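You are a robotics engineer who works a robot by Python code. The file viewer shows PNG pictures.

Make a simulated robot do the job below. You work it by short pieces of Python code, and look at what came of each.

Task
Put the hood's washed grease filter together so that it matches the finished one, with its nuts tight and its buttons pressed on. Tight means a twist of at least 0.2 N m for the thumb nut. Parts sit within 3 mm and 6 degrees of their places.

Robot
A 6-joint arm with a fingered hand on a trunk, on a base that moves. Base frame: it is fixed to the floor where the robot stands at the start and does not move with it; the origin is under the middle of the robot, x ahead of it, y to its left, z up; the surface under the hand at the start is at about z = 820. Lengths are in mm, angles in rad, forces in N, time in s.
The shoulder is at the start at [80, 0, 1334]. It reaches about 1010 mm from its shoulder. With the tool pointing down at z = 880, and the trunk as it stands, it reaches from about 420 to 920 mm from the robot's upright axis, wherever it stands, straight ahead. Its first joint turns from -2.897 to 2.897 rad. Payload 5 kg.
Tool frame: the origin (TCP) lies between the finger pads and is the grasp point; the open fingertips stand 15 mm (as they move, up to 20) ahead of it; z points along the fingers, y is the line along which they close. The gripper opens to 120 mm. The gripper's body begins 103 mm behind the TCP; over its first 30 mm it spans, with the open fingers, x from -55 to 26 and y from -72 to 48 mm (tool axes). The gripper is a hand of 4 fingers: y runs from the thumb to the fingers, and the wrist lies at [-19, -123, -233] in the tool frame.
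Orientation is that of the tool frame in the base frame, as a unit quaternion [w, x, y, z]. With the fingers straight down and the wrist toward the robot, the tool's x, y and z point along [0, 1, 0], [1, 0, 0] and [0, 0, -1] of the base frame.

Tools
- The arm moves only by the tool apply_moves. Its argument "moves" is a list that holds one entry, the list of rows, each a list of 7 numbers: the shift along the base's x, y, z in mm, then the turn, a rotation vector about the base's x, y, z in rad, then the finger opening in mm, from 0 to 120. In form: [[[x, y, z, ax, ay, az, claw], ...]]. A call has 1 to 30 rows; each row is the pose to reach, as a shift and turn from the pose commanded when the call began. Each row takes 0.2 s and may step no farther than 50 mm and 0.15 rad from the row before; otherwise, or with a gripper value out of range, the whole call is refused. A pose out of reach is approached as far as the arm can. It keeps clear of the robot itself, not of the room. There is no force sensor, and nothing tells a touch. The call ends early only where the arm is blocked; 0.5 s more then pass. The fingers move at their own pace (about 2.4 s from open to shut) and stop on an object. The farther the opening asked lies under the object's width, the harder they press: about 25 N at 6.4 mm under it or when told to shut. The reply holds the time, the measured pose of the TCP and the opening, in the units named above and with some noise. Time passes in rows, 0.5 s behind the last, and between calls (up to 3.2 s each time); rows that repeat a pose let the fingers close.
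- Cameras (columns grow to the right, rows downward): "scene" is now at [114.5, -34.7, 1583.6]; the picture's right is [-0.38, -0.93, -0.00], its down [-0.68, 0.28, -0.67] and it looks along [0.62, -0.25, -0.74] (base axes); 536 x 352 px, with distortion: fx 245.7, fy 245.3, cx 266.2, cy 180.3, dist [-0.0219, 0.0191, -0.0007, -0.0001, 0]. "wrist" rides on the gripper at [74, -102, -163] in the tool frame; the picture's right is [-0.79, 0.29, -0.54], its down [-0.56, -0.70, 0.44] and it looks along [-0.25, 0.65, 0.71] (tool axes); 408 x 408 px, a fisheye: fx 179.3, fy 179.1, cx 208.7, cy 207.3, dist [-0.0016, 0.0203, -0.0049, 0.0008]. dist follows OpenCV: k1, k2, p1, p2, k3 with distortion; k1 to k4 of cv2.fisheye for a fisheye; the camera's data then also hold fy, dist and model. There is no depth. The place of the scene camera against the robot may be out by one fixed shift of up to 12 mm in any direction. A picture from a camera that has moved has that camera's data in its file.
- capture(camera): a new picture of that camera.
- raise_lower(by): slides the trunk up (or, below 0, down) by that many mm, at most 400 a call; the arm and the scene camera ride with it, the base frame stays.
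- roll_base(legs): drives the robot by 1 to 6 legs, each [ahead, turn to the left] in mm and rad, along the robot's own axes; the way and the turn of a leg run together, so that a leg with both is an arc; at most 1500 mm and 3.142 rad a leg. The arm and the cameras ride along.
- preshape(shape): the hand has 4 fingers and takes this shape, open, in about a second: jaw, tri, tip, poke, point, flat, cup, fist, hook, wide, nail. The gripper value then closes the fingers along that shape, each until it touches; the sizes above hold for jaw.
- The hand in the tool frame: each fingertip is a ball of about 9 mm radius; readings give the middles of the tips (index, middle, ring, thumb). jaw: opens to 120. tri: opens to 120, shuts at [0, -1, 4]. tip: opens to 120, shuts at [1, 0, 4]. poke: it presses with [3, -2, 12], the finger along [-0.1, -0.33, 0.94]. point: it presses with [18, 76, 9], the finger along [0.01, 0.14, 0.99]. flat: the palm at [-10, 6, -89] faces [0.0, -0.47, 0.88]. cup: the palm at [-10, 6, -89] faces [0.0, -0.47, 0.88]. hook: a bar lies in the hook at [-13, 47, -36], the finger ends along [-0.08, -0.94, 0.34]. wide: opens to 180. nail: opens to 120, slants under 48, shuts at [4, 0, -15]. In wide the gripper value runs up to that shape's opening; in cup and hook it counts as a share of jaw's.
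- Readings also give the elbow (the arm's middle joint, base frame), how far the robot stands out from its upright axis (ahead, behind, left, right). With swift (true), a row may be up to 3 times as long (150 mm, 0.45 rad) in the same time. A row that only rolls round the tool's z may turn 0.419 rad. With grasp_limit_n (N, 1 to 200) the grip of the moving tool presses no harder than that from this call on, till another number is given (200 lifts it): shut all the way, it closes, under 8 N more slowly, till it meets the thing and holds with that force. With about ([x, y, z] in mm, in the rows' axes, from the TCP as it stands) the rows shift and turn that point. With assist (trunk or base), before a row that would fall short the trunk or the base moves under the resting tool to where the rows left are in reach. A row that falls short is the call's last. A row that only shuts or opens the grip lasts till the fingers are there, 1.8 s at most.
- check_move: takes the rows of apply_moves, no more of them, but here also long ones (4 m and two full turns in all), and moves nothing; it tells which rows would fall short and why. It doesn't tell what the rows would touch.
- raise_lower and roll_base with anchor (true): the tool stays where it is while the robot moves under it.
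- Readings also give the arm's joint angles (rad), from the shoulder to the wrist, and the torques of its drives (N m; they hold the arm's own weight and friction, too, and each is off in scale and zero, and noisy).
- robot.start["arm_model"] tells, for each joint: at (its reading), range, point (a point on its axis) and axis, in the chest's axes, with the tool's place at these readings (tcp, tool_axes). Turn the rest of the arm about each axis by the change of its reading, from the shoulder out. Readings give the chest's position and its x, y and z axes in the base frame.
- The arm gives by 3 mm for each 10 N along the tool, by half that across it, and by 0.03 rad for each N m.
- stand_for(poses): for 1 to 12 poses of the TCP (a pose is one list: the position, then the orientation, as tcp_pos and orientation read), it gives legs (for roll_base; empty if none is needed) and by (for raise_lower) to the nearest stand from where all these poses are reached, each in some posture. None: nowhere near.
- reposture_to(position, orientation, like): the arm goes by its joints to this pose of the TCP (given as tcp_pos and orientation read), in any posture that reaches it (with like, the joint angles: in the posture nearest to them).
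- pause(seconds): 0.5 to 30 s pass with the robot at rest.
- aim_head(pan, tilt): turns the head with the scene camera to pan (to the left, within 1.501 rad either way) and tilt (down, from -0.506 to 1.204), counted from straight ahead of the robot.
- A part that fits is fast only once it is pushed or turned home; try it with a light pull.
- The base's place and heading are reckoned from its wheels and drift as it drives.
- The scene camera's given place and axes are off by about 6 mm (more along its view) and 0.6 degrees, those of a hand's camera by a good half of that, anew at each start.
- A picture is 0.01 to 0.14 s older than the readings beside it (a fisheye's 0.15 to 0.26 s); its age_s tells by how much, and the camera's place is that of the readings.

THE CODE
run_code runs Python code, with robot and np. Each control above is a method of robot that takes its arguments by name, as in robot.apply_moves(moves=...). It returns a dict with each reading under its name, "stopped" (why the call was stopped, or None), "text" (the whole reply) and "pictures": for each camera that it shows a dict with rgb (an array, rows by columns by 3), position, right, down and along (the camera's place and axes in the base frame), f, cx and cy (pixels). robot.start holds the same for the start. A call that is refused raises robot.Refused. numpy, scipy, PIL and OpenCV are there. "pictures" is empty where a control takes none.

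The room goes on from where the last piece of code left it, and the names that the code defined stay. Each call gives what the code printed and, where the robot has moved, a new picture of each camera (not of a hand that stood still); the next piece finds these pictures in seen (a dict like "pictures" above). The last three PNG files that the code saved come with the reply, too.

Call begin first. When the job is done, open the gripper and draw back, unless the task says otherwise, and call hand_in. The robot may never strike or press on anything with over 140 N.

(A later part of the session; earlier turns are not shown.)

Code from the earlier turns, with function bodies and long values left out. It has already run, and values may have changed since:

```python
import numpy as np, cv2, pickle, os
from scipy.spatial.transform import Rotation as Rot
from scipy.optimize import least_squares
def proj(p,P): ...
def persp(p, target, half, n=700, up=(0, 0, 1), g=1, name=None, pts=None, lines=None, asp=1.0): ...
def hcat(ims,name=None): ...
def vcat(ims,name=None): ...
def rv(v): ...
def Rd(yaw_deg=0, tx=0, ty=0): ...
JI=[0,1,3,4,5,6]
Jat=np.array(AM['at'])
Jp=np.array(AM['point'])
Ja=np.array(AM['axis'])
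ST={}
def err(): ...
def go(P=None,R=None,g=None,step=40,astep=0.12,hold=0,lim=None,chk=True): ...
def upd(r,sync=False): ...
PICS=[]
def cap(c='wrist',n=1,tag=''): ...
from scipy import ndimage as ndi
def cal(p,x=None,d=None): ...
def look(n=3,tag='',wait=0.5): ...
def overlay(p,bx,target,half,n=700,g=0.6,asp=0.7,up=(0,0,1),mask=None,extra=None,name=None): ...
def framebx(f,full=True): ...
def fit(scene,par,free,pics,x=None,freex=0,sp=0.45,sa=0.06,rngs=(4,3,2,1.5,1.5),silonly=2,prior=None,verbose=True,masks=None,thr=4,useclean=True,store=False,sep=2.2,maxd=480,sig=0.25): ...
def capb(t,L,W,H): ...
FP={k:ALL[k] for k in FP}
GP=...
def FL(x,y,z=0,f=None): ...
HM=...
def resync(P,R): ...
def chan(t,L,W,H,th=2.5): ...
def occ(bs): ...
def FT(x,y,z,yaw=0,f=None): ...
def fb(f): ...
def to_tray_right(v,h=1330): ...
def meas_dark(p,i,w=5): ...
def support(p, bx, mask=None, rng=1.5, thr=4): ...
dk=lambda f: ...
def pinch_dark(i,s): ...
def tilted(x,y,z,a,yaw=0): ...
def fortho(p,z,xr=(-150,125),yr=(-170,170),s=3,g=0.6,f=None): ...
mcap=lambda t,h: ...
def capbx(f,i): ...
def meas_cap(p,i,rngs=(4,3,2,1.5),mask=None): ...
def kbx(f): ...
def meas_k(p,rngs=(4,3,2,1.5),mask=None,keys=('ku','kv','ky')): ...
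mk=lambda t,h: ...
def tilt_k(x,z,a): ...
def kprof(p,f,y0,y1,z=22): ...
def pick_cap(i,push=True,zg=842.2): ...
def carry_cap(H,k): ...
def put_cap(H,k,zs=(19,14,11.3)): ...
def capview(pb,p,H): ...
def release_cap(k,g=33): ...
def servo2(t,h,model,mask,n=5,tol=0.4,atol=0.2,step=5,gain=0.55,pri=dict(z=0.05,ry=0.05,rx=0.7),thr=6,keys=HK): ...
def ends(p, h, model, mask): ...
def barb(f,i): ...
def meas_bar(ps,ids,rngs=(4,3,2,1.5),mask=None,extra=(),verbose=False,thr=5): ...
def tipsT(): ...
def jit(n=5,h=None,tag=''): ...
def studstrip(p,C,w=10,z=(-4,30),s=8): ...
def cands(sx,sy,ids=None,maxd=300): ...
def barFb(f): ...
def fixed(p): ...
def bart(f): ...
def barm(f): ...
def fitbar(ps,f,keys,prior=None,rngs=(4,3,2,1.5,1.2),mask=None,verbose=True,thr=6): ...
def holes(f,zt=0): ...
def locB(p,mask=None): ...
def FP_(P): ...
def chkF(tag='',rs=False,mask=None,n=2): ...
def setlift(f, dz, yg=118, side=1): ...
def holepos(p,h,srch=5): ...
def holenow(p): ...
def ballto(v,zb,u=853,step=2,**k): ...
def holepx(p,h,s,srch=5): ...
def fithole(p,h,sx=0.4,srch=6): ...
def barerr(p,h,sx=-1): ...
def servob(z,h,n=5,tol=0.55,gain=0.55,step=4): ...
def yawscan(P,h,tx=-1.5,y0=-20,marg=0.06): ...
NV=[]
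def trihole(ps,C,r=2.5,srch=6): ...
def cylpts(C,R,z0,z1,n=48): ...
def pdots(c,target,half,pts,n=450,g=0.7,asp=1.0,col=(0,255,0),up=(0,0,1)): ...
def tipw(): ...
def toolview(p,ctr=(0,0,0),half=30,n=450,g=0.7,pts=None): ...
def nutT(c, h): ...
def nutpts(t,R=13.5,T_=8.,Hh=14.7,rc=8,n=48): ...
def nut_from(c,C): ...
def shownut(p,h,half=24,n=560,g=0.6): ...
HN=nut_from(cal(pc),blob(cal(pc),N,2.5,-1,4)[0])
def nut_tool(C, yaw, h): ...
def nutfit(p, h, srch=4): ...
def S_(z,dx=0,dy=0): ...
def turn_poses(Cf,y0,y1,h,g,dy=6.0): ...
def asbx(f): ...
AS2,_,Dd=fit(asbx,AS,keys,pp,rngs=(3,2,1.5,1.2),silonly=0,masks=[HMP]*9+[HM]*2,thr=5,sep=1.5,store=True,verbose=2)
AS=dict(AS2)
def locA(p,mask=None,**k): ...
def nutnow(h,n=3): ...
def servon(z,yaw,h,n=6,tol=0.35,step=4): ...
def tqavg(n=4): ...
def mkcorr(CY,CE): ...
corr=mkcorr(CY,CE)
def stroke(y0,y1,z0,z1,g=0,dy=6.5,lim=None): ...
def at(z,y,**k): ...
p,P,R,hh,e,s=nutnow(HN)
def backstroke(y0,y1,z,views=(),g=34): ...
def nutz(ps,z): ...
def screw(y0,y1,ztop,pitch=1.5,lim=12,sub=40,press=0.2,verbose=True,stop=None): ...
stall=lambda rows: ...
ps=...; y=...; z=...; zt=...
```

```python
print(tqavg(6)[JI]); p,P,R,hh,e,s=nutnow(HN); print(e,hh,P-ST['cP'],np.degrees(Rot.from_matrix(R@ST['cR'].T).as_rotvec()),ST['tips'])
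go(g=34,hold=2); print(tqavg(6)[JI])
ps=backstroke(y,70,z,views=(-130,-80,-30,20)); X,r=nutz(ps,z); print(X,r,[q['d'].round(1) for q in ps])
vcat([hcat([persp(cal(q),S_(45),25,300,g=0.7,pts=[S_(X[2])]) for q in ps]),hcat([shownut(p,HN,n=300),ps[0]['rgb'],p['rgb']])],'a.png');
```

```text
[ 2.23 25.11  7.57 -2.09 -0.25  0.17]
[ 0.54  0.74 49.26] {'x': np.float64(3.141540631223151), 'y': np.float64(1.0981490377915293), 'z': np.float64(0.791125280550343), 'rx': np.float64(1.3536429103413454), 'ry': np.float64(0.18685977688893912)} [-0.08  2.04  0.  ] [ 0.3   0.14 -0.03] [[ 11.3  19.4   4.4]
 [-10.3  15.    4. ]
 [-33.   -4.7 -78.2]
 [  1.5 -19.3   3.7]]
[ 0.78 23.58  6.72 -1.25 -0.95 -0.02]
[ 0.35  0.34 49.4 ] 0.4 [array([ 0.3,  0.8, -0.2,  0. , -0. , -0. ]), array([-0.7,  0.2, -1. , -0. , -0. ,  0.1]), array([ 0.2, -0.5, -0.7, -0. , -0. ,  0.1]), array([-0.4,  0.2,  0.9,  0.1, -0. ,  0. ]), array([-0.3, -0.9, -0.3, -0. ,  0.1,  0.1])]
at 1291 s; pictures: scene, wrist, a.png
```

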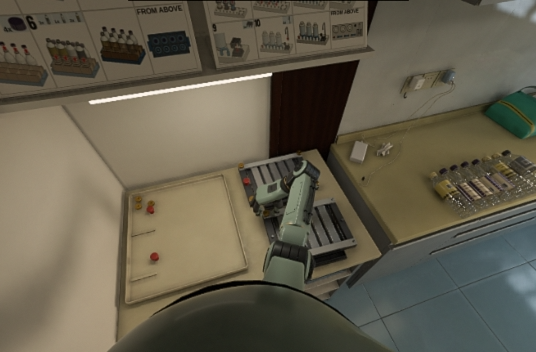

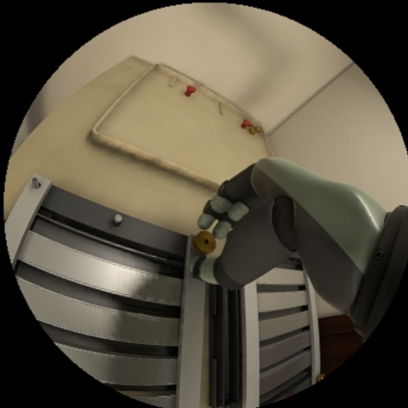

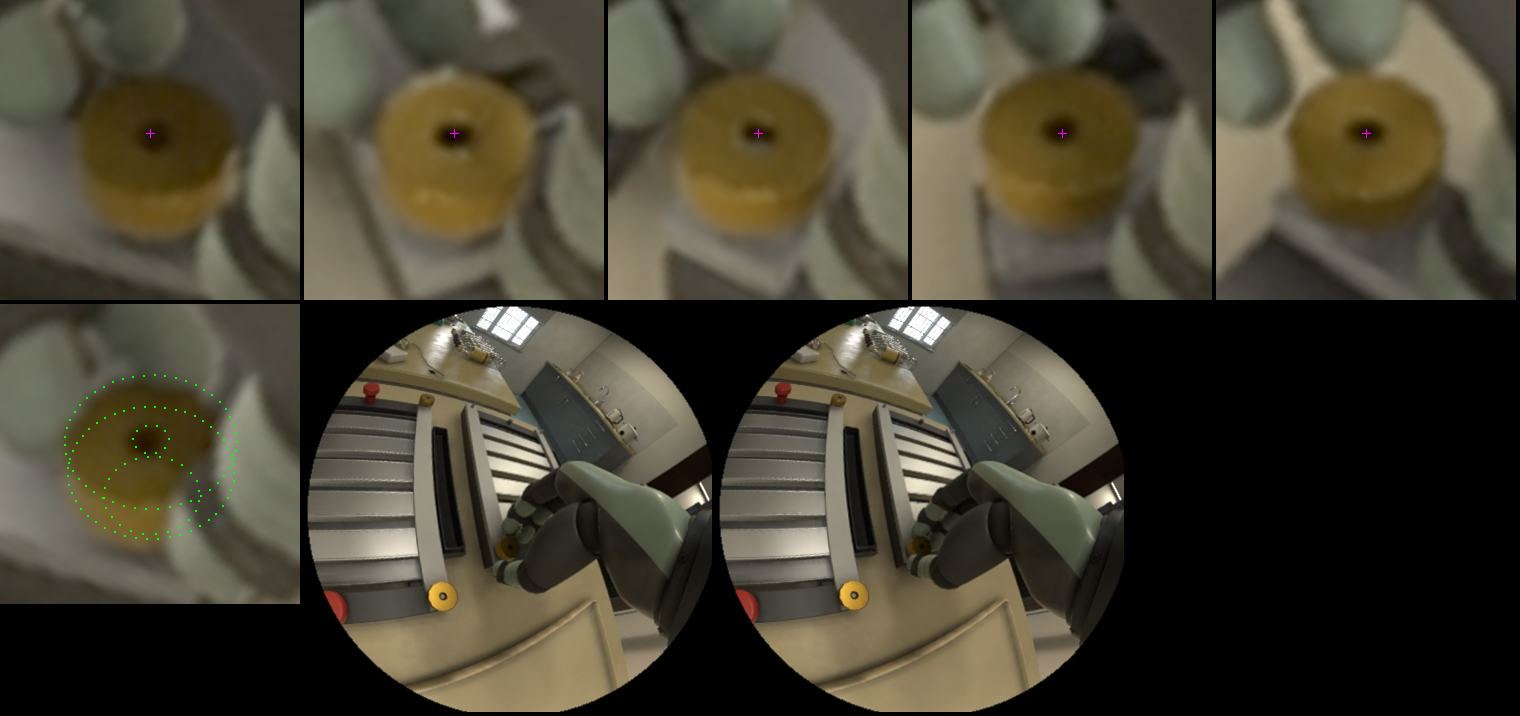

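```python
def jac(q,C):
    R=np.eye(3);t=np.zeros(3);J=[]
    for i in range(7):
        if i==2: continue
        a=Ja[i]/np.linalg.norm(Ja[i]); pw=ST['Rc']@(R@Jp[i]+t)+ST['chest']; aw=ST['Rc']@R@a
        J.append(np.r_[np.cross(aw,(C-pw)/1000),aw])
        Ri=rv(a*(q[i]-Jat[i])); t=t+R@(Jp[i]-Ri@Jp[i]);R=R@Ri
    return np.array(J)   # tau = J @ [F,M]
J=jac(ps[0]['q'],S_(45)); print(J); print(np.linalg.inv(J))
d=np.array([2.23,25.11,7.57,-2.09,-0.25,0.17])-np.array([0.78,23.58,6.72,-1.25,-0.95,-0.02]); print(np.linalg.solve(J,d))
for q in ps: print(np.linalg.inv(jac(q['q'],S_(45)))[5])
a=[]
for i in range(12): upd(robot.pause(seconds=0.5)); a.append(ST['tq'][JI])
print(np.std(a,0))
```

```text
[[-0.18 -0.51  0.   -0.   -0.   -1.  ]
 [ 0.62 -0.07  0.53 -0.12 -0.99 -0.  ]
 [ 0.3  -0.04  0.28 -0.12 -0.99 -0.  ]
 [ 0.02  0.24 -0.12  0.99 -0.12 -0.07]
 [ 0.26 -0.05 -0.05 -0.06 -0.84  0.53]
 [ 0.02 -0.04  0.01 -0.4  -0.47 -0.79]]
[[-0.2   3.57 -6.19  0.48  2.11  1.64]
 [-1.7  -0.42  0.73  0.5  -1.17  1.32]
 [-0.   -0.69  4.17 -0.55 -2.94 -1.94]
 [ 0.4   0.02  0.29  0.77 -0.11 -0.66]
 [-0.05  0.89 -1.75 -0.12 -0.14 -0.02]
 [-0.09 -0.43  0.74 -0.34  0.22 -0.97]]
[ 1.29 -3.48  0.53  0.02 -0.2   0.1 ]
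[-0.09 -0.43  0.74 -0.34  0.22 -0.97]
[ 0.12 -0.3   0.42  0.2   0.57 -0.96]
[ 0.31 -0.01  0.02  0.9   0.19 -1.46]
[ 0.14  0.3  -0.4   0.45 -0.48 -1.08]
[-0.08  0.42 -0.72 -0.13 -0.32 -0.91]
[0.26 0.25 0.24 0.06 0.03 0.03]
at 1297 s; pictures: scene, wrist
```

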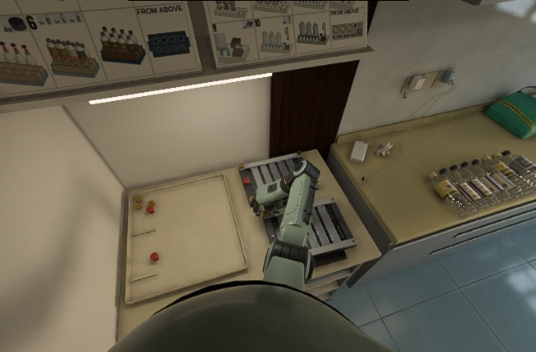

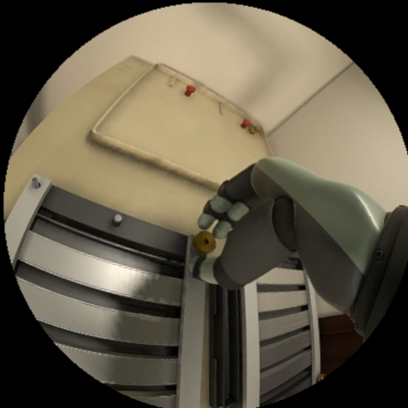

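```python
SIGJ=np.array([0.6,0.8,0.6,0.12,0.08,0.04])
def wrench(d,q=None,n=1):
    J=jac(ST['q'] if q is None else q,S_(45)); W=np.diag(1/SIGJ**2); Pm=np.diag(1/np.array([10,10,10,0.05,0.05,1.0])**2)
    return np.linalg.solve(J.T@W@J+Pm,J.T@W@d)
def baseline(y0,y1,z,n=5,g=34):
    B_={}; ys=np.linspace(y0,y1,n+1); y=y0
    for yn in ys:
        if yn!=y: stroke(y,yn,z,z,g=g); y=yn
        B_[round(yn)]=(ST['tq'][JI]+tqavg(3)[JI]*3)/4
    return B_
def screw(y0,y1,ztop,pitch=1.0,lim=12,n=5,press=0.2,thr=0.2):
    at(ztop-press,y0,step=2); go(g=0,lim=lim,hold=2)
    y=y0; z=ztop-press; M=[]; Fm=[]
    for yn in np.linspace(y0,y1,n+1)[1:]:
        zn=z-abs(yn-y)/360*pitch; stroke(y,yn,z,zn); y=yn; z=zn
        w=wrench(ST['tq'][JI]-BL[round(y)])
        if -w[5]>thr: w=wrench(tqavg(3)[JI]-BL[round(y)])
        M.append(-w[5]); Fm.append(np.linalg.norm(w[:3]))
        if M[-1]>thr: break
    print('twist',np.array(M),'force',np.array(Fm).round(1),'tips x',ST['tips'][[0,1,3],0],'gap',ST['gap'])
    return y,z,M[-1]
BL=baseline(70,-130,49.4); print({k:v[3:] for k,v in BL.items()})
backstroke(-130,70,49.4)
zt=49.4
for it in range(5):
    y,z,M=screw(70,-130,zt)
    if M>0.2: break
    go(g=34,hold=2); ps=backstroke(y,70,z,views=(-130,-30)); X,r=nutz(ps,z); print(X,r); zt=X[2]
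```

```text
{70: array([ 1.18, -0.66, -0.03]), 30: array([ 1.14,  0.29, -0.05]), -10: array([ 0.33,  1.17, -0.02]), -50: array([-0.83,  0.9 , -0.07]), -90: array([-1.37,  0.  , -0.05]), -130: array([-1.25, -0.94, -0.05])}
twist [ 0.01 -0.06  0.02  0.06  0.05] force [0.9 1.2 4.3 5.2 4.4] tips x [ 12.5 -12.1   0.2] gap 18.4
[ 0.35  0.28 49.05] 0.5
twist [ 0.1  -0.07  0.09  0.04  0.01] force [0.8 2.5 3.2 3.8 4.3] tips x [ 12.3 -12.3   0.1] gap 19.0
[ 0.27  0.55 48.61] 0.7
twist [0.06 0.08 0.08 0.02 0.12] force [2.5 2.2 3.1 3.  3.9] tips x [ 10.9 -10.8  -0.6] gap 19.4
[ 0.57  0.57 48.26] 0.8
twist [-0.01  0.02  0.05  0.07  0.14] force [2.2 1.6 1.3 3.9 4.6] tips x [ 10.5 -12.5   0.3] gap 19.7
[ 0.79  0.55 48.  ] 0.5
twist [-0.   -0.07 -0.04  0.08  0.17] force [2.8 2.8 3.6 4.8 5.6] tips x [ 11.3 -10.6  -0.4] gap 18.7
[ 0.68  0.41 47.33] 0.5
at 1424 s; pictures: scene, wrist
```

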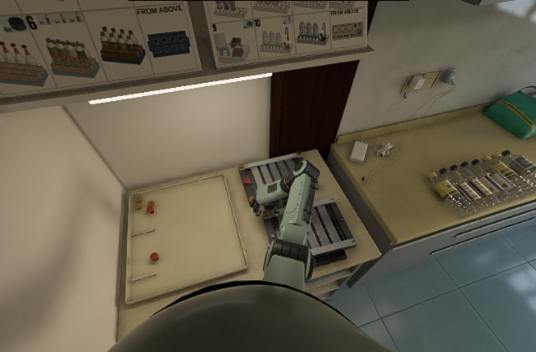

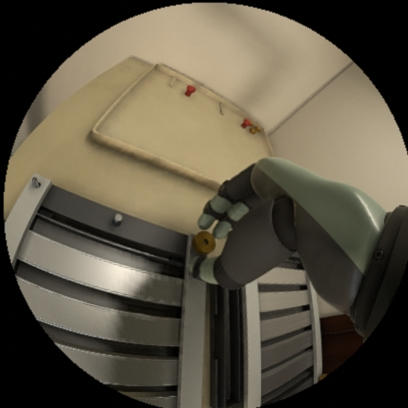

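```python
for it in range(3):
    y,z,M=screw(70,-130,zt,pitch=0.8,press=0)
    if M>0.2: break
    go(g=34,hold=2); ps=backstroke(y,70,z,views=(-130,-80,-30,20)); X,r=nutz(ps,z); print(X,r); zt=X[2]
print(y,z,M)
```

```text
twist [0.01 0.02 0.12 0.05 0.12] force [1.6 3.6 4.4 4.4 5.5] tips x [ 10.8 -12.7   0. ] gap 18.0
[ 0.58  0.02 46.44] 1.4
twist [-0.02 -0.06  0.07  0.07  0.18] force [1.4 3.  4.1 3.7 1.1] tips x [ 11.6 -11.    0.1] gap 18.8
[-0.05 -0.12 46.43] 0.9
twist [0.15 0.16 0.17 0.12 0.12] force [2.5 3.6 2.8 2.4 6.9] tips x [ 11.4 -11.3   0.3] gap 13.2
[ 0.49  0.51 46.56] 1.5
-130.0 45.98633293701927 0.12095030458945204
at 1498 s; pictures: scene, wrist
```

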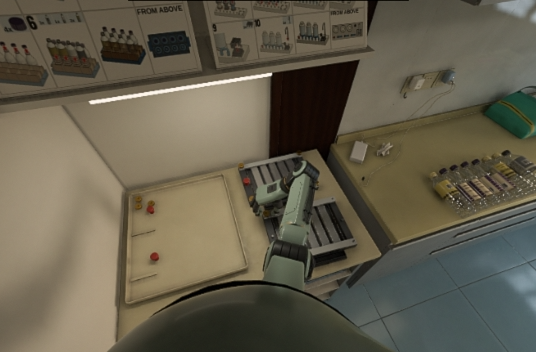

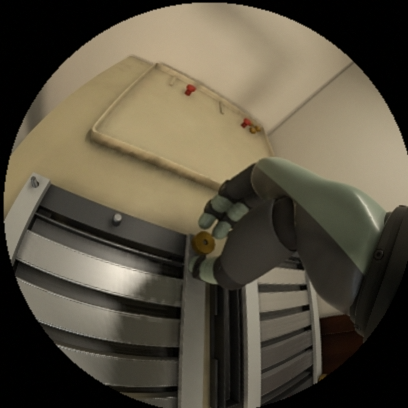

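```python
def fine_base(ys,z,n=4):
    stroke(cur_yaw(),ys[0]+6,z,z,g=34,dy=7.5); B_={}; y=ys[0]+6
    for yn in ys:
        stroke(y,yn,z,z,g=34); y=yn; B_[yn]=tqavg(n)[JI]
    stroke(y,ys[0]+6,z,z,g=34,dy=7.5); stroke(ys[0]+6,ys[0],z,z,g=34)
    A=np.array(ys,float); V=np.array([B_[k] for k in ys]); co=np.polyfit(A,V,2 if len(ys)>4 else 1)
    return lambda y:np.polyval(co,y)
def cur_yaw():
    x=ST['cR'][:,1]; return float(np.degrees(np.arctan2(x[1],x[0])))
def tighten(y0,z,fb_,lim=30,step=4,nmax=8,goal=0.33,pics=True):
    go(g=0,lim=lim,hold=3); y=y0; ims=[]; Ms=[]
    for k in range(nmax+1):
        if k: stroke(y,y-step,z,z); y-=step
        d=tqavg(4)[JI]-fb_(y); w=wrench(d); Ms.append(-w[5]); e,a=err()
        print('y %.0f twist %.2f (J6 %.2f) F %s yawerr %.2f gap %.1f'%(y,-w[5],d[5],w[:3].round(1),a[2],ST['gap']),ST['tips'][[0,1,3]].ravel())
        if pics: p=cap('wrist',2); p['Rc']=ST['Rc'].copy(); ims.append(shownut(p,HN,n=250,half=28))
        if Ms[-1]>goal: break
    if pics: vcat([hcat(ims[i:i+5]) for i in range(0,len(ims),5)],'a.png')
    return y,Ms
print(cur_yaw())
zt=46.7; ys=[-10,-18,-26,-34,-42]; fb_=fine_base(ys,zt)
y,Ms=tighten(-10,zt,fb_,lim=30)
```

```text
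70.00220784174333
y -10 twist 0.14 (J6 0.23) F [-2.5  4.1  0.8] yawerr 0.34 gap 14.6 [ 11.5  17.3   5.2 -10.4  13.1   3.7  -0.5 -20.    2.8]
y -14 twist 0.11 (J6 0.17) F [-0.9  2.8  0.4] yawerr 0.27 gap 15.5 [ 12.4  17.7   5.  -12.   12.2   4.3  -0.5 -20.    2.8]
y -18 twist 0.20 (J6 0.27) F [ 0.1  3.6 -1.1] yawerr 0.10 gap 14.8 [ 13.2  16.4   5.1 -12.7  10.7   3.9   0.1 -20.3   2.6]
y -22 twist 0.19 (J6 0.24) F [-0.3  3.2 -0.7] yawerr 0.20 gap 14.3 [ 13.5  15.5   4.9 -12.7  10.7   3.9  -1.4 -20.1   3.4]
y -26 twist 0.25 (J6 0.27) F [-0.3  3.1 -1.3] yawerr 0.31 gap 14.4 [ 10.9  17.3   4.6 -12.7  10.7   3.9  -1.7 -19.8   2.2]
y -30 twist 0.13 (J6 0.37) F [ 1.4  7.7 -1.3] yawerr 0.15 gap 14.7 [ 11.4  18.4   4.7 -12.4   9.9   3.   -0.7 -20.    3.7]
y -34 twist 0.22 (J6 0.42) F [ 1.4  7.8 -1.4] yawerr 0.15 gap 14.7 [ 11.3  17.6   5.  -12.4   9.9   3.   -1.3 -19.2   3.5]
y -38 twist 0.22 (J6 0.67) F [ 7.3  9.7 -2.2] yawerr -0.03 gap 13.7 [ 10.   18.    4.4 -12.5   6.4   2.3  -1.1 -17.7   1.9]
y -42 twist 0.19 (J6 0.59) F [6.8 7.3 0.1] yawerr 0.20 gap 13.5 [ 11.5  18.5   5.3 -11.6   7.2   3.4  -2.1 -17.7   1.6]
at 1542 s; pictures: scene, wrist, a.png
```

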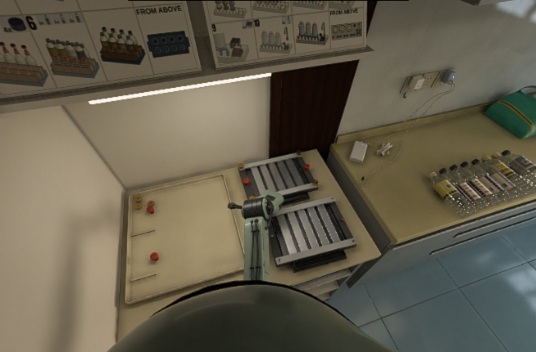

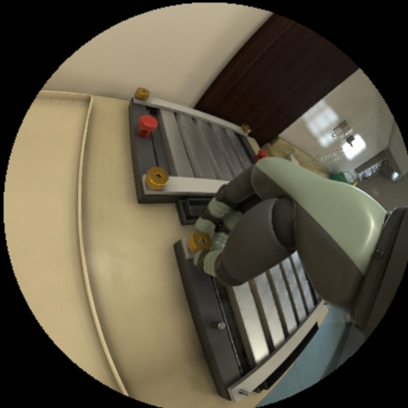

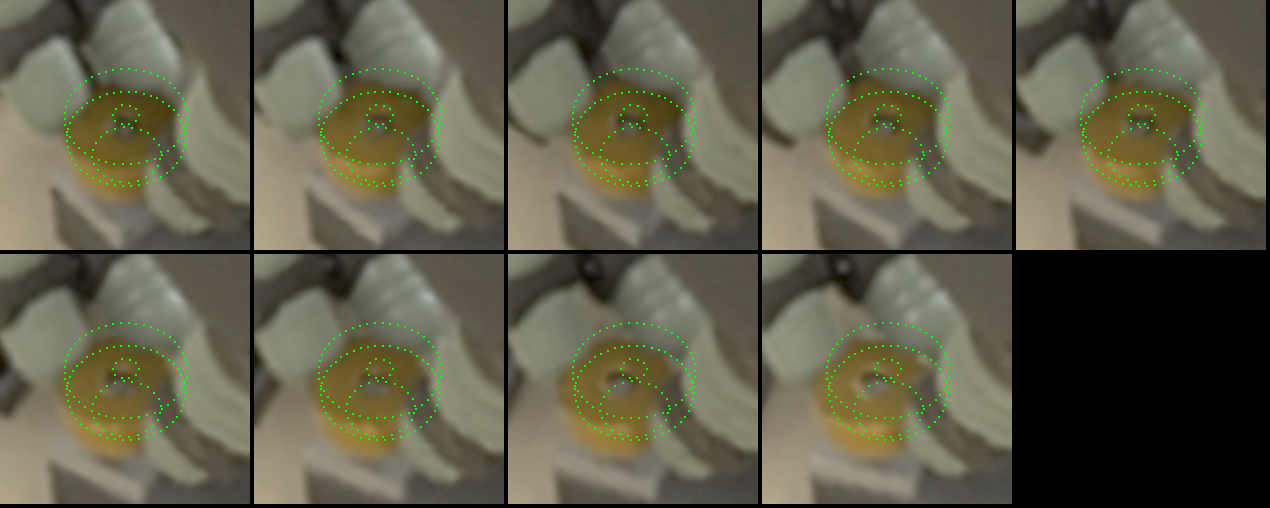

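```python
go(g=34,lim=12,hold=2)
ps=[]
for yy in (-42,-100,-130,-60,10,70):
    stroke(cur_yaw(),yy+1e-3,zt+4,zt+4,g=34,dy=7.5); p=look(n=3); P,R=locA(p,mask=HM); ps.append(p); print(yy,(P-ST['cP']).round(1))
def up(C): return (np.array(C),np.eye(3))
def show_up(p,C,half=22,n=300,**k): return pdots(cal(p),np.array(C)-[0,0,5],half,nutpts(up(C),R=13.1,**k),n,0.6)
vcat([hcat([show_up(p,S_(z_),n=250) for p in ps]) for z_ in (46.7,45)]+[hcat([show_up(p,FL(-98,146,46.7,GP),n=250) for p in ps])],'a.png'); print(GP['z0'],FP['z0'])
```

```text
-42 [ 2.1 -0.9 -0.5]
-100 [ 2.1  0.2 -1. ]
-130 [ 1.  -0.5 -0.2]
-60 [ 1.4 -0.9 -0.2]
10 [-0.1 -1.3  0.4]
70 [ 1.7 -1.2  1.2]
822.2384205896968 822.5
at 1557 s; pictures: scene, wrist, a.png
```

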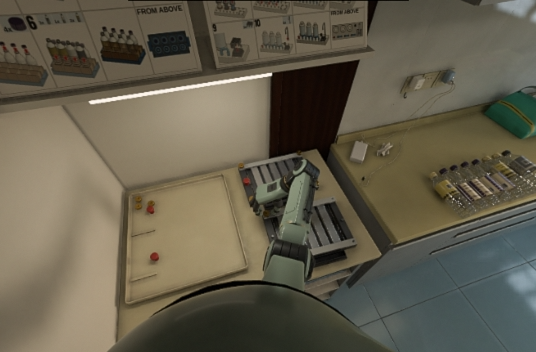

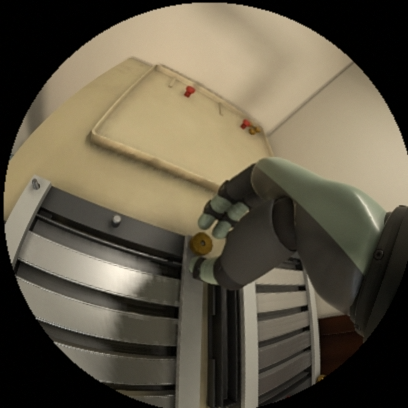

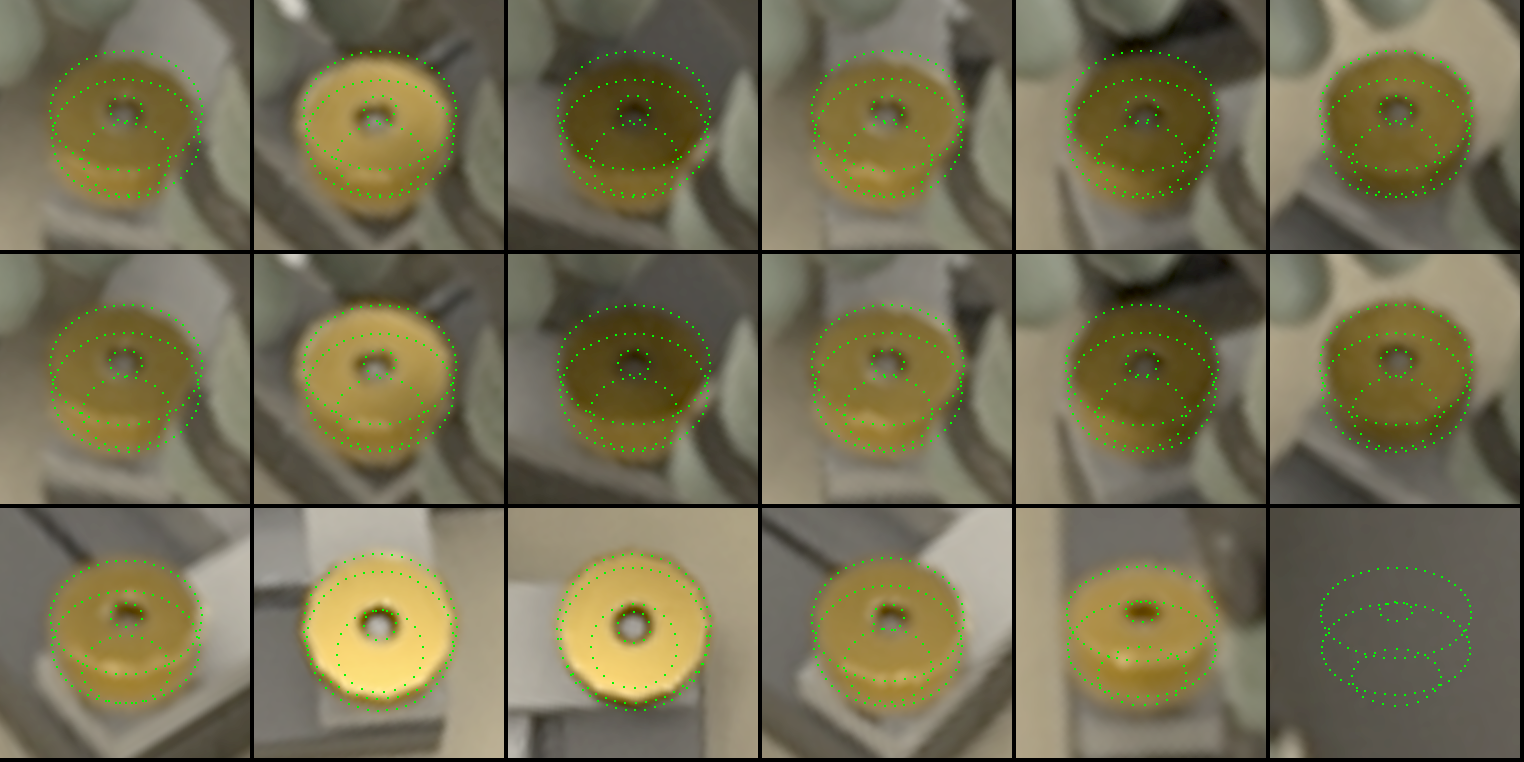

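```python
go(ST['cP']+[0,0,45],step=12); go(FL(90,60,100),Rd(-3),step=30); q1=look(); 
go(FL(100,-170,90),Rd(-10,-10),step=30); q2=look()
go(FL(60,-120,100),Rd(-70),step=30); q3=look()
go(FL(20,0,110),Rd(-90),step=30); q4=look()
AS['bpf']=0.;AS['bpn']=0.
def asbx(f):
    o=framebx(f)
    for k in range(6): o+=occ(chan(FT(0,110-44*k,2,0,f),180,30,13.3,2.7))
    for k in range(5): o+=capb(FT(0,f[f'cy{k}'],f[f'cz{k}']-13.6,f[f'cw{k}'],f),206,f['cW'],13.6)
    for n in 'fn':
        t=FT(f['bx'+n],f['by'+n],f['bz'+n]-f['bT'],90+f['bw'+n],f); o+=capb((t[0],t[1]@rv([0,-np.radians(f['bp'+n]),0])),f['bL'],f['bW'],f['bT'])
    o+=occ(capb(FT(-128.7,0,2,90,f),198,24,20))
    return o
QS=[q1,q2,q3,q4]
A3,_,Dd=fit(asbx,AS,['u','v','yaw','bxf','bwf','bzf','bpf'],QS,rngs=(6,5,4,3,2,1.5,1.2),silonly=0,masks=[HM]*4,thr=5,sep=1.5,store=True,verbose=2)
vcat([hcat([overlay(cal(q2),asbx(A3),FL(98,-130,30),50,600,g=0.7),overlay(cal(q3),asbx(A3),FL(98,-130,30),50,600,g=0.7)]),hcat([persp(cal(q2),FL(98,-60,30),120,600,g=0.7,asp=0.6),persp(cal(q1),FL(98,130,35),50,600,g=0.7,asp=0.6)])],'a.png');
```

```text
u=754.45(0.25) v=-363.42(0.23) yaw=-3.01(0.04) bxf=98.28(0.13) bwf=0.35(0.05) bzf=35.31(0.32) bpf=-1.81(0.12)
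539 786 0.11 [ 0.44 -0.24 -0.49  0.01 -0.   -0.03]
540 637 0.10 [-0.49  0.01 -0.06 -0.04  0.01  0.01]
541 585 0.11 [ 0.16 -0.1  -0.6  -0.01 -0.03  0.  ]
542 615 0.11 [-0.11  0.32 -0.41 -0.04 -0.01  0.06]
D rms [0.34 0.21 0.2  0.02 0.01 0.03] med 0.10653246828184729
at 1570 s; pictures: scene, wrist, a.png
```

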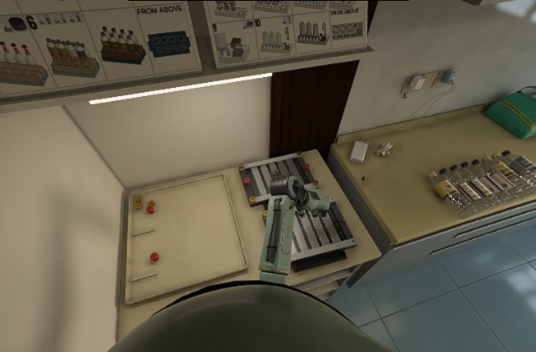

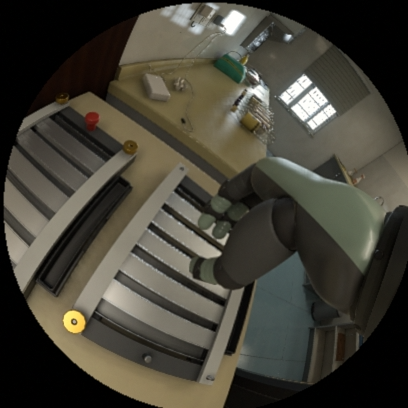

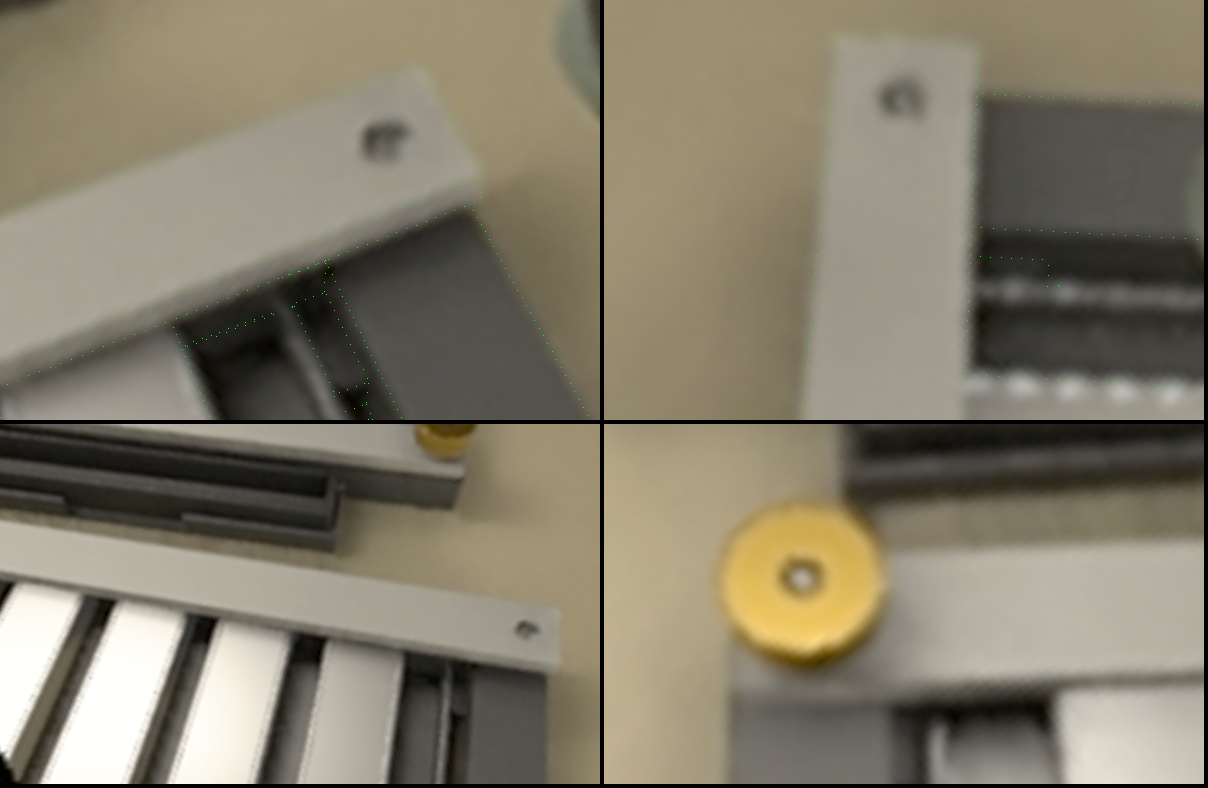

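```python
from scipy.spatial import ConvexHull
def chroma(p):
    if 'chr' not in p:
        f=p['rgb'].astype(np.float32); p['chr']=f[...,0]-f[...,2]; p['chr2']=f[...,0]-f[...,1]
    return p
def rings(C,prof,n=60):
    a=np.linspace(0,2*np.pi,n,endpoint=False)
    return np.concatenate([np.c_[C[0]+r*np.cos(a),C[1]+r*np.sin(a),np.full(n,C[2]+z)] for r,z in prof])
NS=dict(R=13.0,T=8.5,rc=8.,H=14.7)
def nprof(s): return [(s['R']-0.8,0),(s['R'],-0.8),(s['R'],-s['T']+0.8),(s['R']-0.8,-s['T']),(s['rc'],-s['H'])]
def hullpts(c,pts,m=48):
    uv=proj(c,pts); h=ConvexHull(uv); v=h.vertices; e=uv[np.roll(v,-1)]-uv[v]; L=np.linalg.norm(e,axis=1); cs=np.r_[0,np.cumsum(L)]
    s=(np.arange(m)+0.5)/m*cs[-1]; i=np.searchsorted(cs,s)-1; t=(s-cs[i])/L[i]
    return v[i],np.roll(v,-1)[i],t,np.c_[e[i,1],-e[i,0]]/L[i,None]
def silfit(ps,C,prof=nprof,shape=None,free=(),key='chr',rngs=(3,2,1.5,1.2),thr=8,fixxy=None,hand=True):
    shape=dict(NS if shape is None else shape); x=np.r_[C,[shape[k] for k in free]].astype(float); cs=[cal(p) for p in ps]
    def pts(x): s=dict(shape); s.update(zip(free,x[3:])); return rings(x[:3],prof(s))
    for rng in rngs:
        M=[]
        for p,c in zip(ps,cs):
            Pn=pts(x); a,b,t,nm=hullpts(c,Pn); uv=proj(c,Pn[a]*(1-t[:,None])+Pn[b]*t[:,None])
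            o=np.arange(-rng-0.75,rng+0.76,0.25); Q=uv[:,None]+nm[:,None]*o[None,:,None]
            pr=ndi.map_coordinates(chroma(p)[key],[Q[...,1],Q[...,0]],order=3,mode='nearest'); d=pr[:,:-6]-pr[:,6:]; oo=o[3:-3]
            i=d.argmax(1); r=np.arange(len(i)); ok=(i>0)&(i<len(oo)-1)&(d[r,i]>thr); i=np.clip(i,1,len(oo)-2)
            A,B_,C_=d[r,i-1],d[r,i],d[r,i+1]; off=oo[i]+0.25*np.clip(0.5*(A-C_)/(A-2*B_+C_-1e-9),-1,1)
            M.append((a[ok],b[ok],t[ok],nm[ok],(uv+nm*off[:,None])[ok]))
        def f(x):
            Pn=pts(x); r=[((proj(c,Pn[a]*(1-t[:,None])+Pn[b]*t[:,None])-q)*nm).sum(1) for c,(a,b,t,nm,q) in zip(cs,M) if len(a)]
            r=np.concatenate(r)
            if fixxy is not None: r=np.r_[r,(x[:2]-np.array(C[:2]))/fixxy[0],(x[2]-C[2])/fixxy[1]]
            return r
        s=least_squares(f,x,loss='cauchy',f_scale=0.35); x=s.x
    shape.update(zip(free,x[3:])); return x[:3],shape,np.median(np.abs(s.fun)),len(s.fun)
X,sh,m,n=silfit(NV,(712.5,218,841.4),free=('R','T')); print(X,sh,m,n)
NS.update(sh)
for p in ps: p.pop('d',None)
AS=dict(A3); FP.update({k:AS[k] for k in ('u','v','yaw')}); Fx,Fy,Fz=FT(0,0,0)[1].T
for p in ps: locA(p,mask=HM)
X,_,m,n=silfit(ps+[q1,q4],S_(45.3)); print('mine',FP_(X),m,n)
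X,_,m,n=silfit(ps[:5]+[q1,q4],FL(-98,146,46.7,GP)); print('finished',X-FL(-98,146,0,GP),m,n)
for ids in ((477,478,479,480,481),):
    print([round(cur) for cur in [np.degrees(np.arctan2(PICS[i]['R'][1,1],PICS[i]['R'][0,1])) for i in ids]],[float(PICS[i]['gap']) for i in ids])
print([(p['id'],round(np.degrees(np.arctan2(p['R'][1,1],p['R'][0,1]))),round(float(p['gap']))) for p in PICS[475:530]])
```

```text
[712.18 218.3  841.82] {'R': np.float64(12.666243174192699), 'T': np.float64(9.701485028240688), 'rc': 8.0, 'H': 14.7} 0.28792563687769673 266
mine [ 98.38 146.39  46.41] 0.29556293260223243 330
finished [-0.81  0.8  48.82] 0.2889617875906552 268
[-130, -130, -80, -30, 20] [18.9, 35.8, 35.8, 35.8, 35.8]
[(475, -95, 19), (476, -130, 19), (477, -130, 19), (478, -130, 36), (479, -80, 36), (480, -30, 36), (481, 20, 36), (482, 70, 36), (483, -130, 35), (484, -80, 35), (485, -30, 35), (486, 20, 35), (487, 70, 35), (488, -130, 19), (489, -130, 35), (490, -80, 35), (491, -30, 35), (492, 20, 35), (493, 70, 35), (494, -130, 35), (495, -30, 35), (496, 70, 35), (497, -130, 34), (498, -30, 34), (499, 70, 34), (500, -130, 35), (501, -30, 35), (502, 70, 35), (503, -130, 36), (504, -30, 36), (505, 70, 36), (506, -130, 34), (507, -30, 34), (508, 70, 35), (509, -130, 34), (510, -80, 34), (511, -30, 34), (512, 20, 34), (513, 70, 34), (514, -130, 36), (515, -80, 36), (516, -30, 36), (517, 20, 36), (518, 70, 33), (519, -130, 35), (520, -80, 35), (521, -30, 36), (522, 20, 36), (523, 70, 36), (524, -10, 15), (525, -14, 16), (526, -18, 15), (527, -22, 14), (528, -26, 14), (529, -30, 15)]
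at 1570 s; pictures: none, as the robot has not moved
```

```python
groups=[range(478,483),range(483,488),range(489,494),range(494,497),range(497,500),range(500,503),range(503,506),range(506,509),range(509,514),range(514,519),range(519,524)]
Fold=dict(AS2)
for i,g_ in enumerate(groups):
    X,_,m,n=silfit([PICS[j] for j in g_],FL(98,146,51.5-0.5*i,Fold)); print(i+1,(X-FL(98,146,0,Fold)).round(2),round(m,2),n)
X=silfit(ps,S_(46))[0]; print(FP_(X))
def showsil(p,C,prof=nprof,shape=None,half=22,n=300):
    c=cal(p); Pn=rings(C,prof(NS if shape is None else shape)); a,b,t,nm=hullpts(c,Pn)
    return pdots(c,np.array(C)-[0,0,5],half,Pn[a]*(1-t[:,None])+Pn[b]*t[:,None],n,0.6)
X2=silfit(NV,(712.5,218,841.4))[0]
vcat([hcat([showsil(p,X,n=250) for p in ps]),hcat([showsil(p,X2,n=250) for p in NV])],'a.png');
```

```text
1 [ 0.05  0.74 50.95] 0.35 195
2 [ 0.02  0.68 50.43] 0.3 193
3 [ 0.11  0.56 50.08] 0.34 193
4 [ 0.23  0.41 48.64] 0.35 116
5 [ 0.16  0.9  49.02] 0.38 119
6 [ 0.32  0.65 48.53] 0.41 112
7 [ 0.15  0.74 48.18] 0.3 108
8 [ 0.53  0.39 47.05] 0.32 125
9 [ 0.45  0.61 46.13] 0.38 190
10 [ 0.55  0.   45.5 ] 0.42 194
11 [ 0.49  0.05 45.74] 0.42 202
[ 98.25 146.32  46.22]
at 1570 s; pictures: a.png
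```

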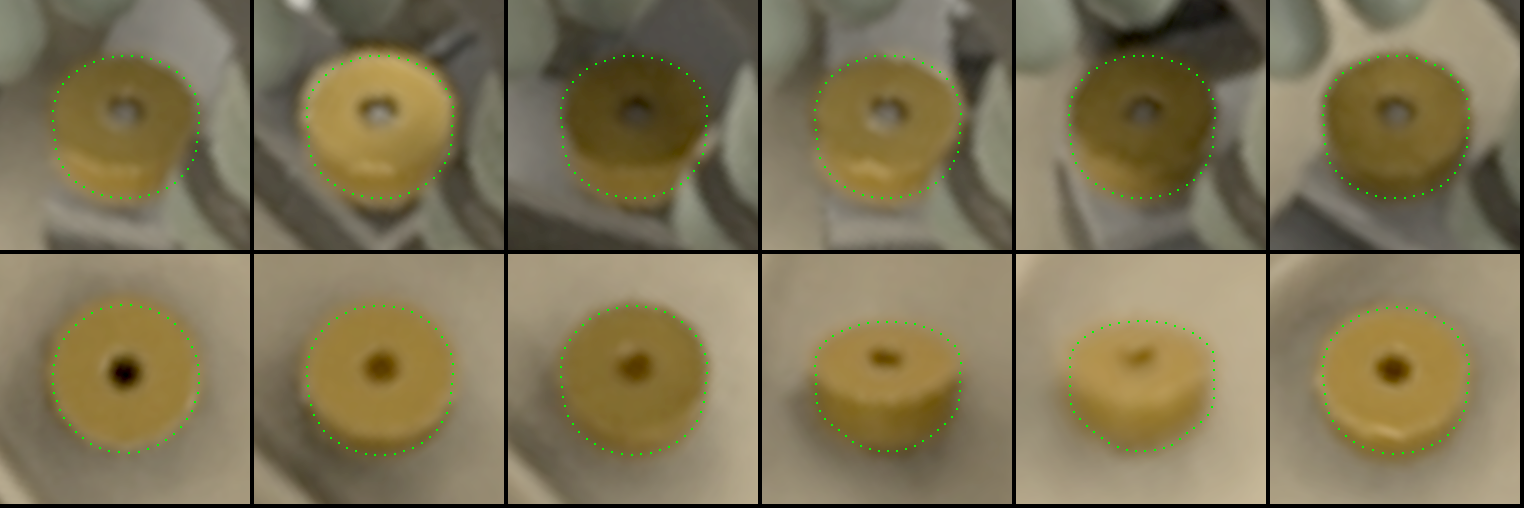

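```python
go(*nut_tool(S_(85),-30,HN),g=34,step=25); at(60,-30,step=10); at(48,-30,step=4); at(44.2,-30,step=2)
p,P,R,hh,e,s=nutnow(HN); print(P-ST['cP'])
b0=tqavg(3)[JI]
go(g=0,lim=25,hold=3); print(ST['gap'],ST['tips'][[0,1,3]].ravel()); y=-30; ims=[]
for yn in (-22,-14,-6,6,20):
    stroke(y,yn,44.2,44.2); y=yn; w=wrench(tqavg(2)[JI]-fb_(y)); print(y,'twist %.2f'%-w[5],w[:3].round(1),ST['gap'],ST['tips'][[0,1,3]].ravel())
    p=cap('wrist',2); p['Rc']=ST['Rc'].copy(); ims.append(shownut(p,HN,n=250,half=28))
hcat(ims,'a.png');
```

```text
[ 2.06 -1.06  0.41]
17.6 [ 12.   16.6   4.2 -12.5  14.    1.9  -1.4 -19.    3.4]
-22 twist -0.13 [ 3.7  0.2 -0.7] 16.3 [ 11.9  16.4   5.1 -11.8  13.6   3.6   0.5 -19.2   3.2]
-14 twist -0.25 [3.2 0.8 0.1] 15.9 [ 11.9  16.4   5.1 -11.8  12.9   3.2   2.5 -19.6   3. ]
-6 twist -0.29 [ 2.  -1.6  0.5] 15.7 [ 11.9  16.4   5.1 -11.   14.5   3.1  -1.1 -19.3   3. ]
6 twist -0.12 [ 0.8 -1.7  2.7] 16.1 [ 10.1  16.6   5.  -11.   14.5   3.1  -1.1 -19.3   3. ]
20 twist -0.17 [-1.9 -2.9  3.8] 16.2 [ 10.1  16.6   5.  -11.   14.5   3.1  -1.1 -19.3   3. ]
at 1589 s; pictures: scene, wrist, a.png
```

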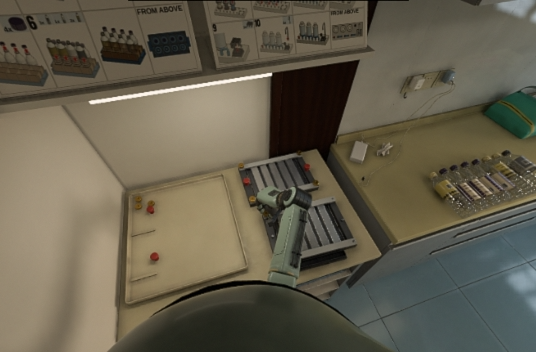

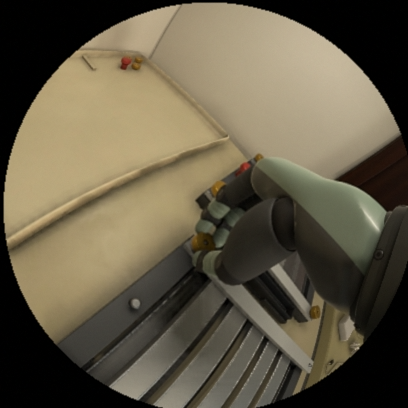

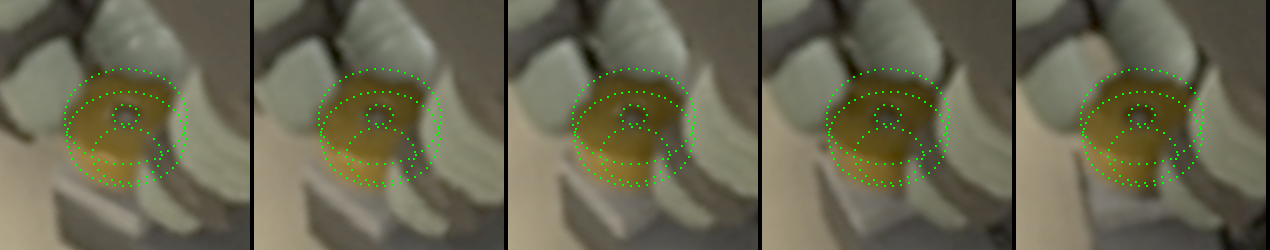

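```python
go(g=34,lim=12,hold=2)
def refstud(z,views,g=34):
    E=[];ps=[]
    for yy in views:
        stroke(cur_yaw(),yy+1e-3,z,z,g=g,dy=7.5); p=look(n=2); P,R=locA(p,mask=HM); ps.append(p); E.append(P-ST['cP']); print(yy,(P-ST['cP']).round(1),'read',(ST['P']-ST['cP']).round(1),'yaw %.2f'%np.degrees(Rot.from_matrix(R@ST['cR'].T).as_rotvec()[2]))
    return ps,np.array(E)
at(46.5,20,step=2)
ps,E=refstud(46.5,(20,-20,-60,-100,-130)); print(E.mean(0)); print(FP_(silfit(ps,S_(46))[0]))
```

```text
20 [ 0.7 -0.1  2.2] read [ 2.2 -1.8  0.8] yaw -0.12
-20 [ 2.1 -1.   0.7] read [ 1.3 -1.6  1.1] yaw -0.09
-60 [ 1.5 -0.9 -0.1] read [ 2.  -2.4  0.8] yaw -0.12
-100 [ 1.5 -0.   0.3] read [ 2.6 -0.1  1.9] yaw 0.18
-130 [1.7 0.7 1.2] read [ 1.6 -1.1  1.1] yaw -0.08
[ 1.5  -0.25  0.85]
[ 98.44 146.69  46.55]
at 1600 s; pictures: scene, wrist
```

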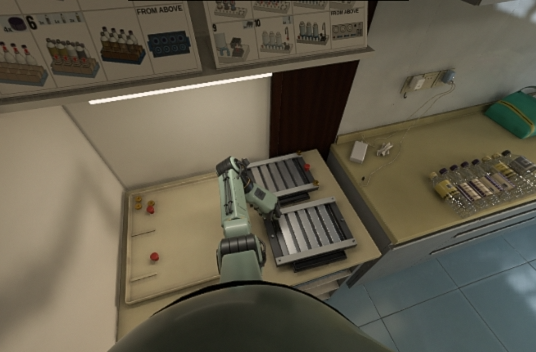

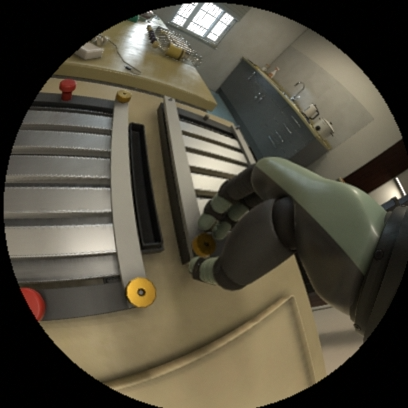

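```python
corr=lambda y:np.zeros(3)
resync(ST['cP']+E.mean(0),ST['cR'])
zt=45.5
for it in range(4):
    at(zt,-130,step=2); go(g=0,lim=12,hold=2)
    stroke(-130,-30,zt,zt+0.28); w1=wrench(ST['tq'][JI]-BL[-10]*0.5-BL[-50]*0.5); stroke(-30,70,zt+0.28,zt+0.56); w2=wrench(ST['tq'][JI]-BL[70]); zt+=0.56
    print('twist',-w1[5].round(2),-w2[5].round(2),w2[:3].round(1),ST['gap'])
    go(g=34,hold=2)
    ps,E=refstud(zt+1,(70,-30,-130) if it<3 else (70,20,-30,-80,-130)); resync(ST['cP']+E.mean(0)*0.7,ST['cR'])
    print(FP_(silfit(ps,S_(zt+0.5))[0]))
    AS['bpf']=min(0,AS['bpf']+0.6); AS['bzf']=max(32.2,AS['bzf']-1.05)
hcat([persp(cal(q),S_(42),22,300,g=0.7) for q in ps],'a.png');
```

```text
twist -0.06 -0.18 [ 0.3 -2.7 -2. ] 17.6
70 [ 0.3 -0.  -0.4] read [-0.4 -1.6 -0.1] yaw 0.43
-30 [ 0.4 -0.7 -0.3] read [ 0.7 -1.7 -0.2] yaw 0.13
-130 [0.2 1.1 1.2] read [-0.1  0.1 -0.3] yaw 0.18
[ 97.75 146.97  47.11]
twist -0.02 -0.12 [ 0.3 -0.2 -2.2] 17.5
70 [-0.4  0.2 -0.1] read [ 0.  -1.2 -1.4] yaw 0.14
-30 [-0.2 -1.  -0.2] read [ 1.4 -1.4  0.3] yaw 0.03
-130 [0.1 1.8 1.8] read [ 0.2 -0.7  0.5] yaw 0.07
[ 97.74 147.2   47.97]
twist 0.01 0.08 [ 0.1 -1.2 -0.7] 19.6
70 [-0.3 -0.1 -0.7] read [ 0.5 -1.4 -0. ] yaw -0.06
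-30 [-0.2 -0.8  0. ] read [ 0.7 -2.   1.3] yaw -0.11
-130 [0.2 1.6 1.8] read [ 1.6 -1.7 -0.4] yaw 0.06
[ 97.68 147.11  47.9 ]
twist -0.08 0.04 [ 0.1 -2.6 -0.7] 14.3
70 [-0.5  0.  -0.9] read [ 0.3 -1.  -1. ] yaw 0.19
20 [-0.8  0.1  1. ] read [ 0.6 -1.4  0.8] yaw 0.09
-30 [ 0.1 -0.9 -1. ] read [ 1.6 -1.6  0.8] yaw -0.03
-80 [-0.2 -0.4 -0.8] read [ 0.8 -1.4 -0.6] yaw 0.30
-130 [0.1 1.2 1.4] read [-0.5 -0.  -0.1] yaw 0.19
[ 97.86 146.99  48.76]
at 1681 s; pictures: scene, wrist, a.png
```

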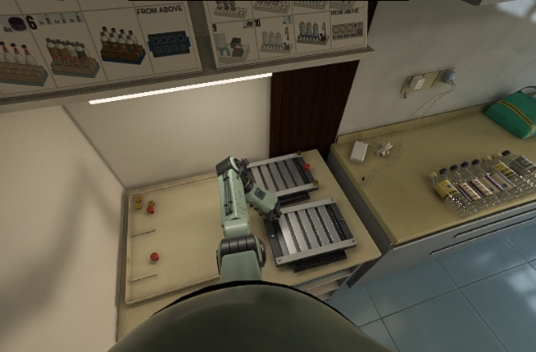

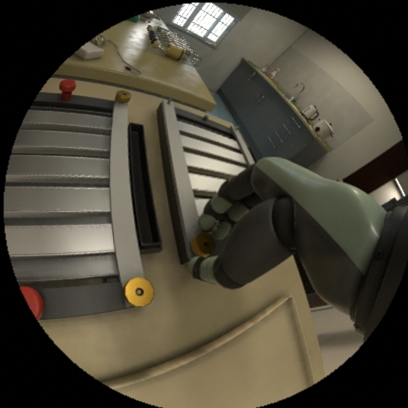

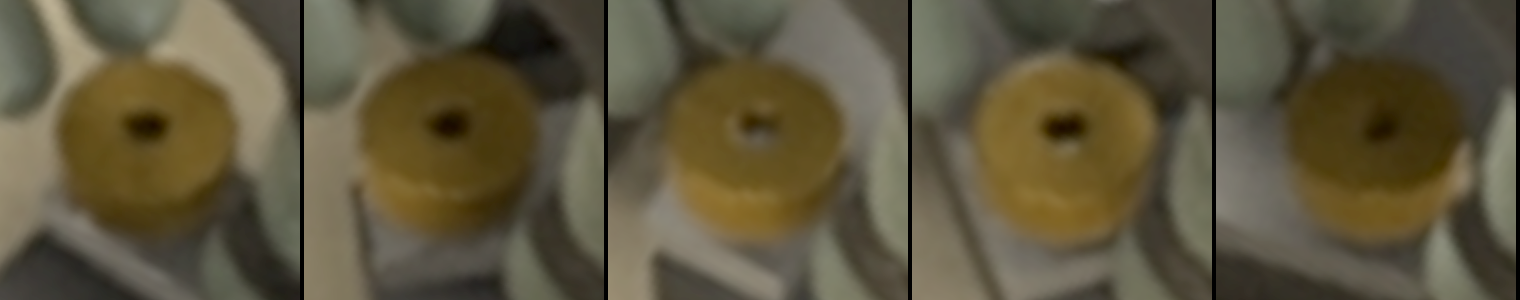

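```python
def survey(keys=('u','v','yaw','bxf','bwf','bzf','bpf','bxn','bwn','bzn','bpn'),views=None,upd_=True):
    global AS,Fx,Fy,Fz
    QS=[]
    for P,R in views or [(FL(90,60,105),Rd(-3)),(FL(100,-170,100),Rd(-10,-10)),(FL(60,-120,105),Rd(-70)),(FL(-60,-150,105),Rd(-20)),(FL(-60,-20,110),Rd(-80))]:
        go(P,R,step=35,astep=0.14); QS.append(look())
    A3,_,Dd=fit(asbx,AS,list(keys),QS,rngs=(5,4,3,2,1.5,1.2),silonly=0,masks=[HM]*len(QS),thr=5,sep=1.5,store=True,verbose=1)
    if upd_: AS=dict(A3); FP.update({k:AS[k] for k in ('u','v','yaw')}); Fx,Fy,Fz=FT(0,0,0)[1].T
    return QS
go(ST['cP']+[0,0,55],step=12); QS=survey()
hcat([overlay(cal(QS[1]),asbx(AS),FL(98,-130,30),50,600,g=0.7),persp(cal(QS[0]),FL(98,130,35),50,600,g=0.7,asp=0.7)],'a.png');
```

```text
u=754.61(0.27) v=-363.54(0.21) yaw=-3.07(0.03) bxf=97.98(0.31) bwf=-0.34(0.06) bzf=32.60(0.34) bpf=0.18(0.11) bxn=-97.34(0.14) bwn=-0.09(0.06) bzn=32.17(0.34) bpn=0.03(0.13)
D rms [0.46 0.57 0.42 0.03 0.02 0.01] med 0.1112924071983333
at 1697 s; pictures: scene, wrist, a.png
```

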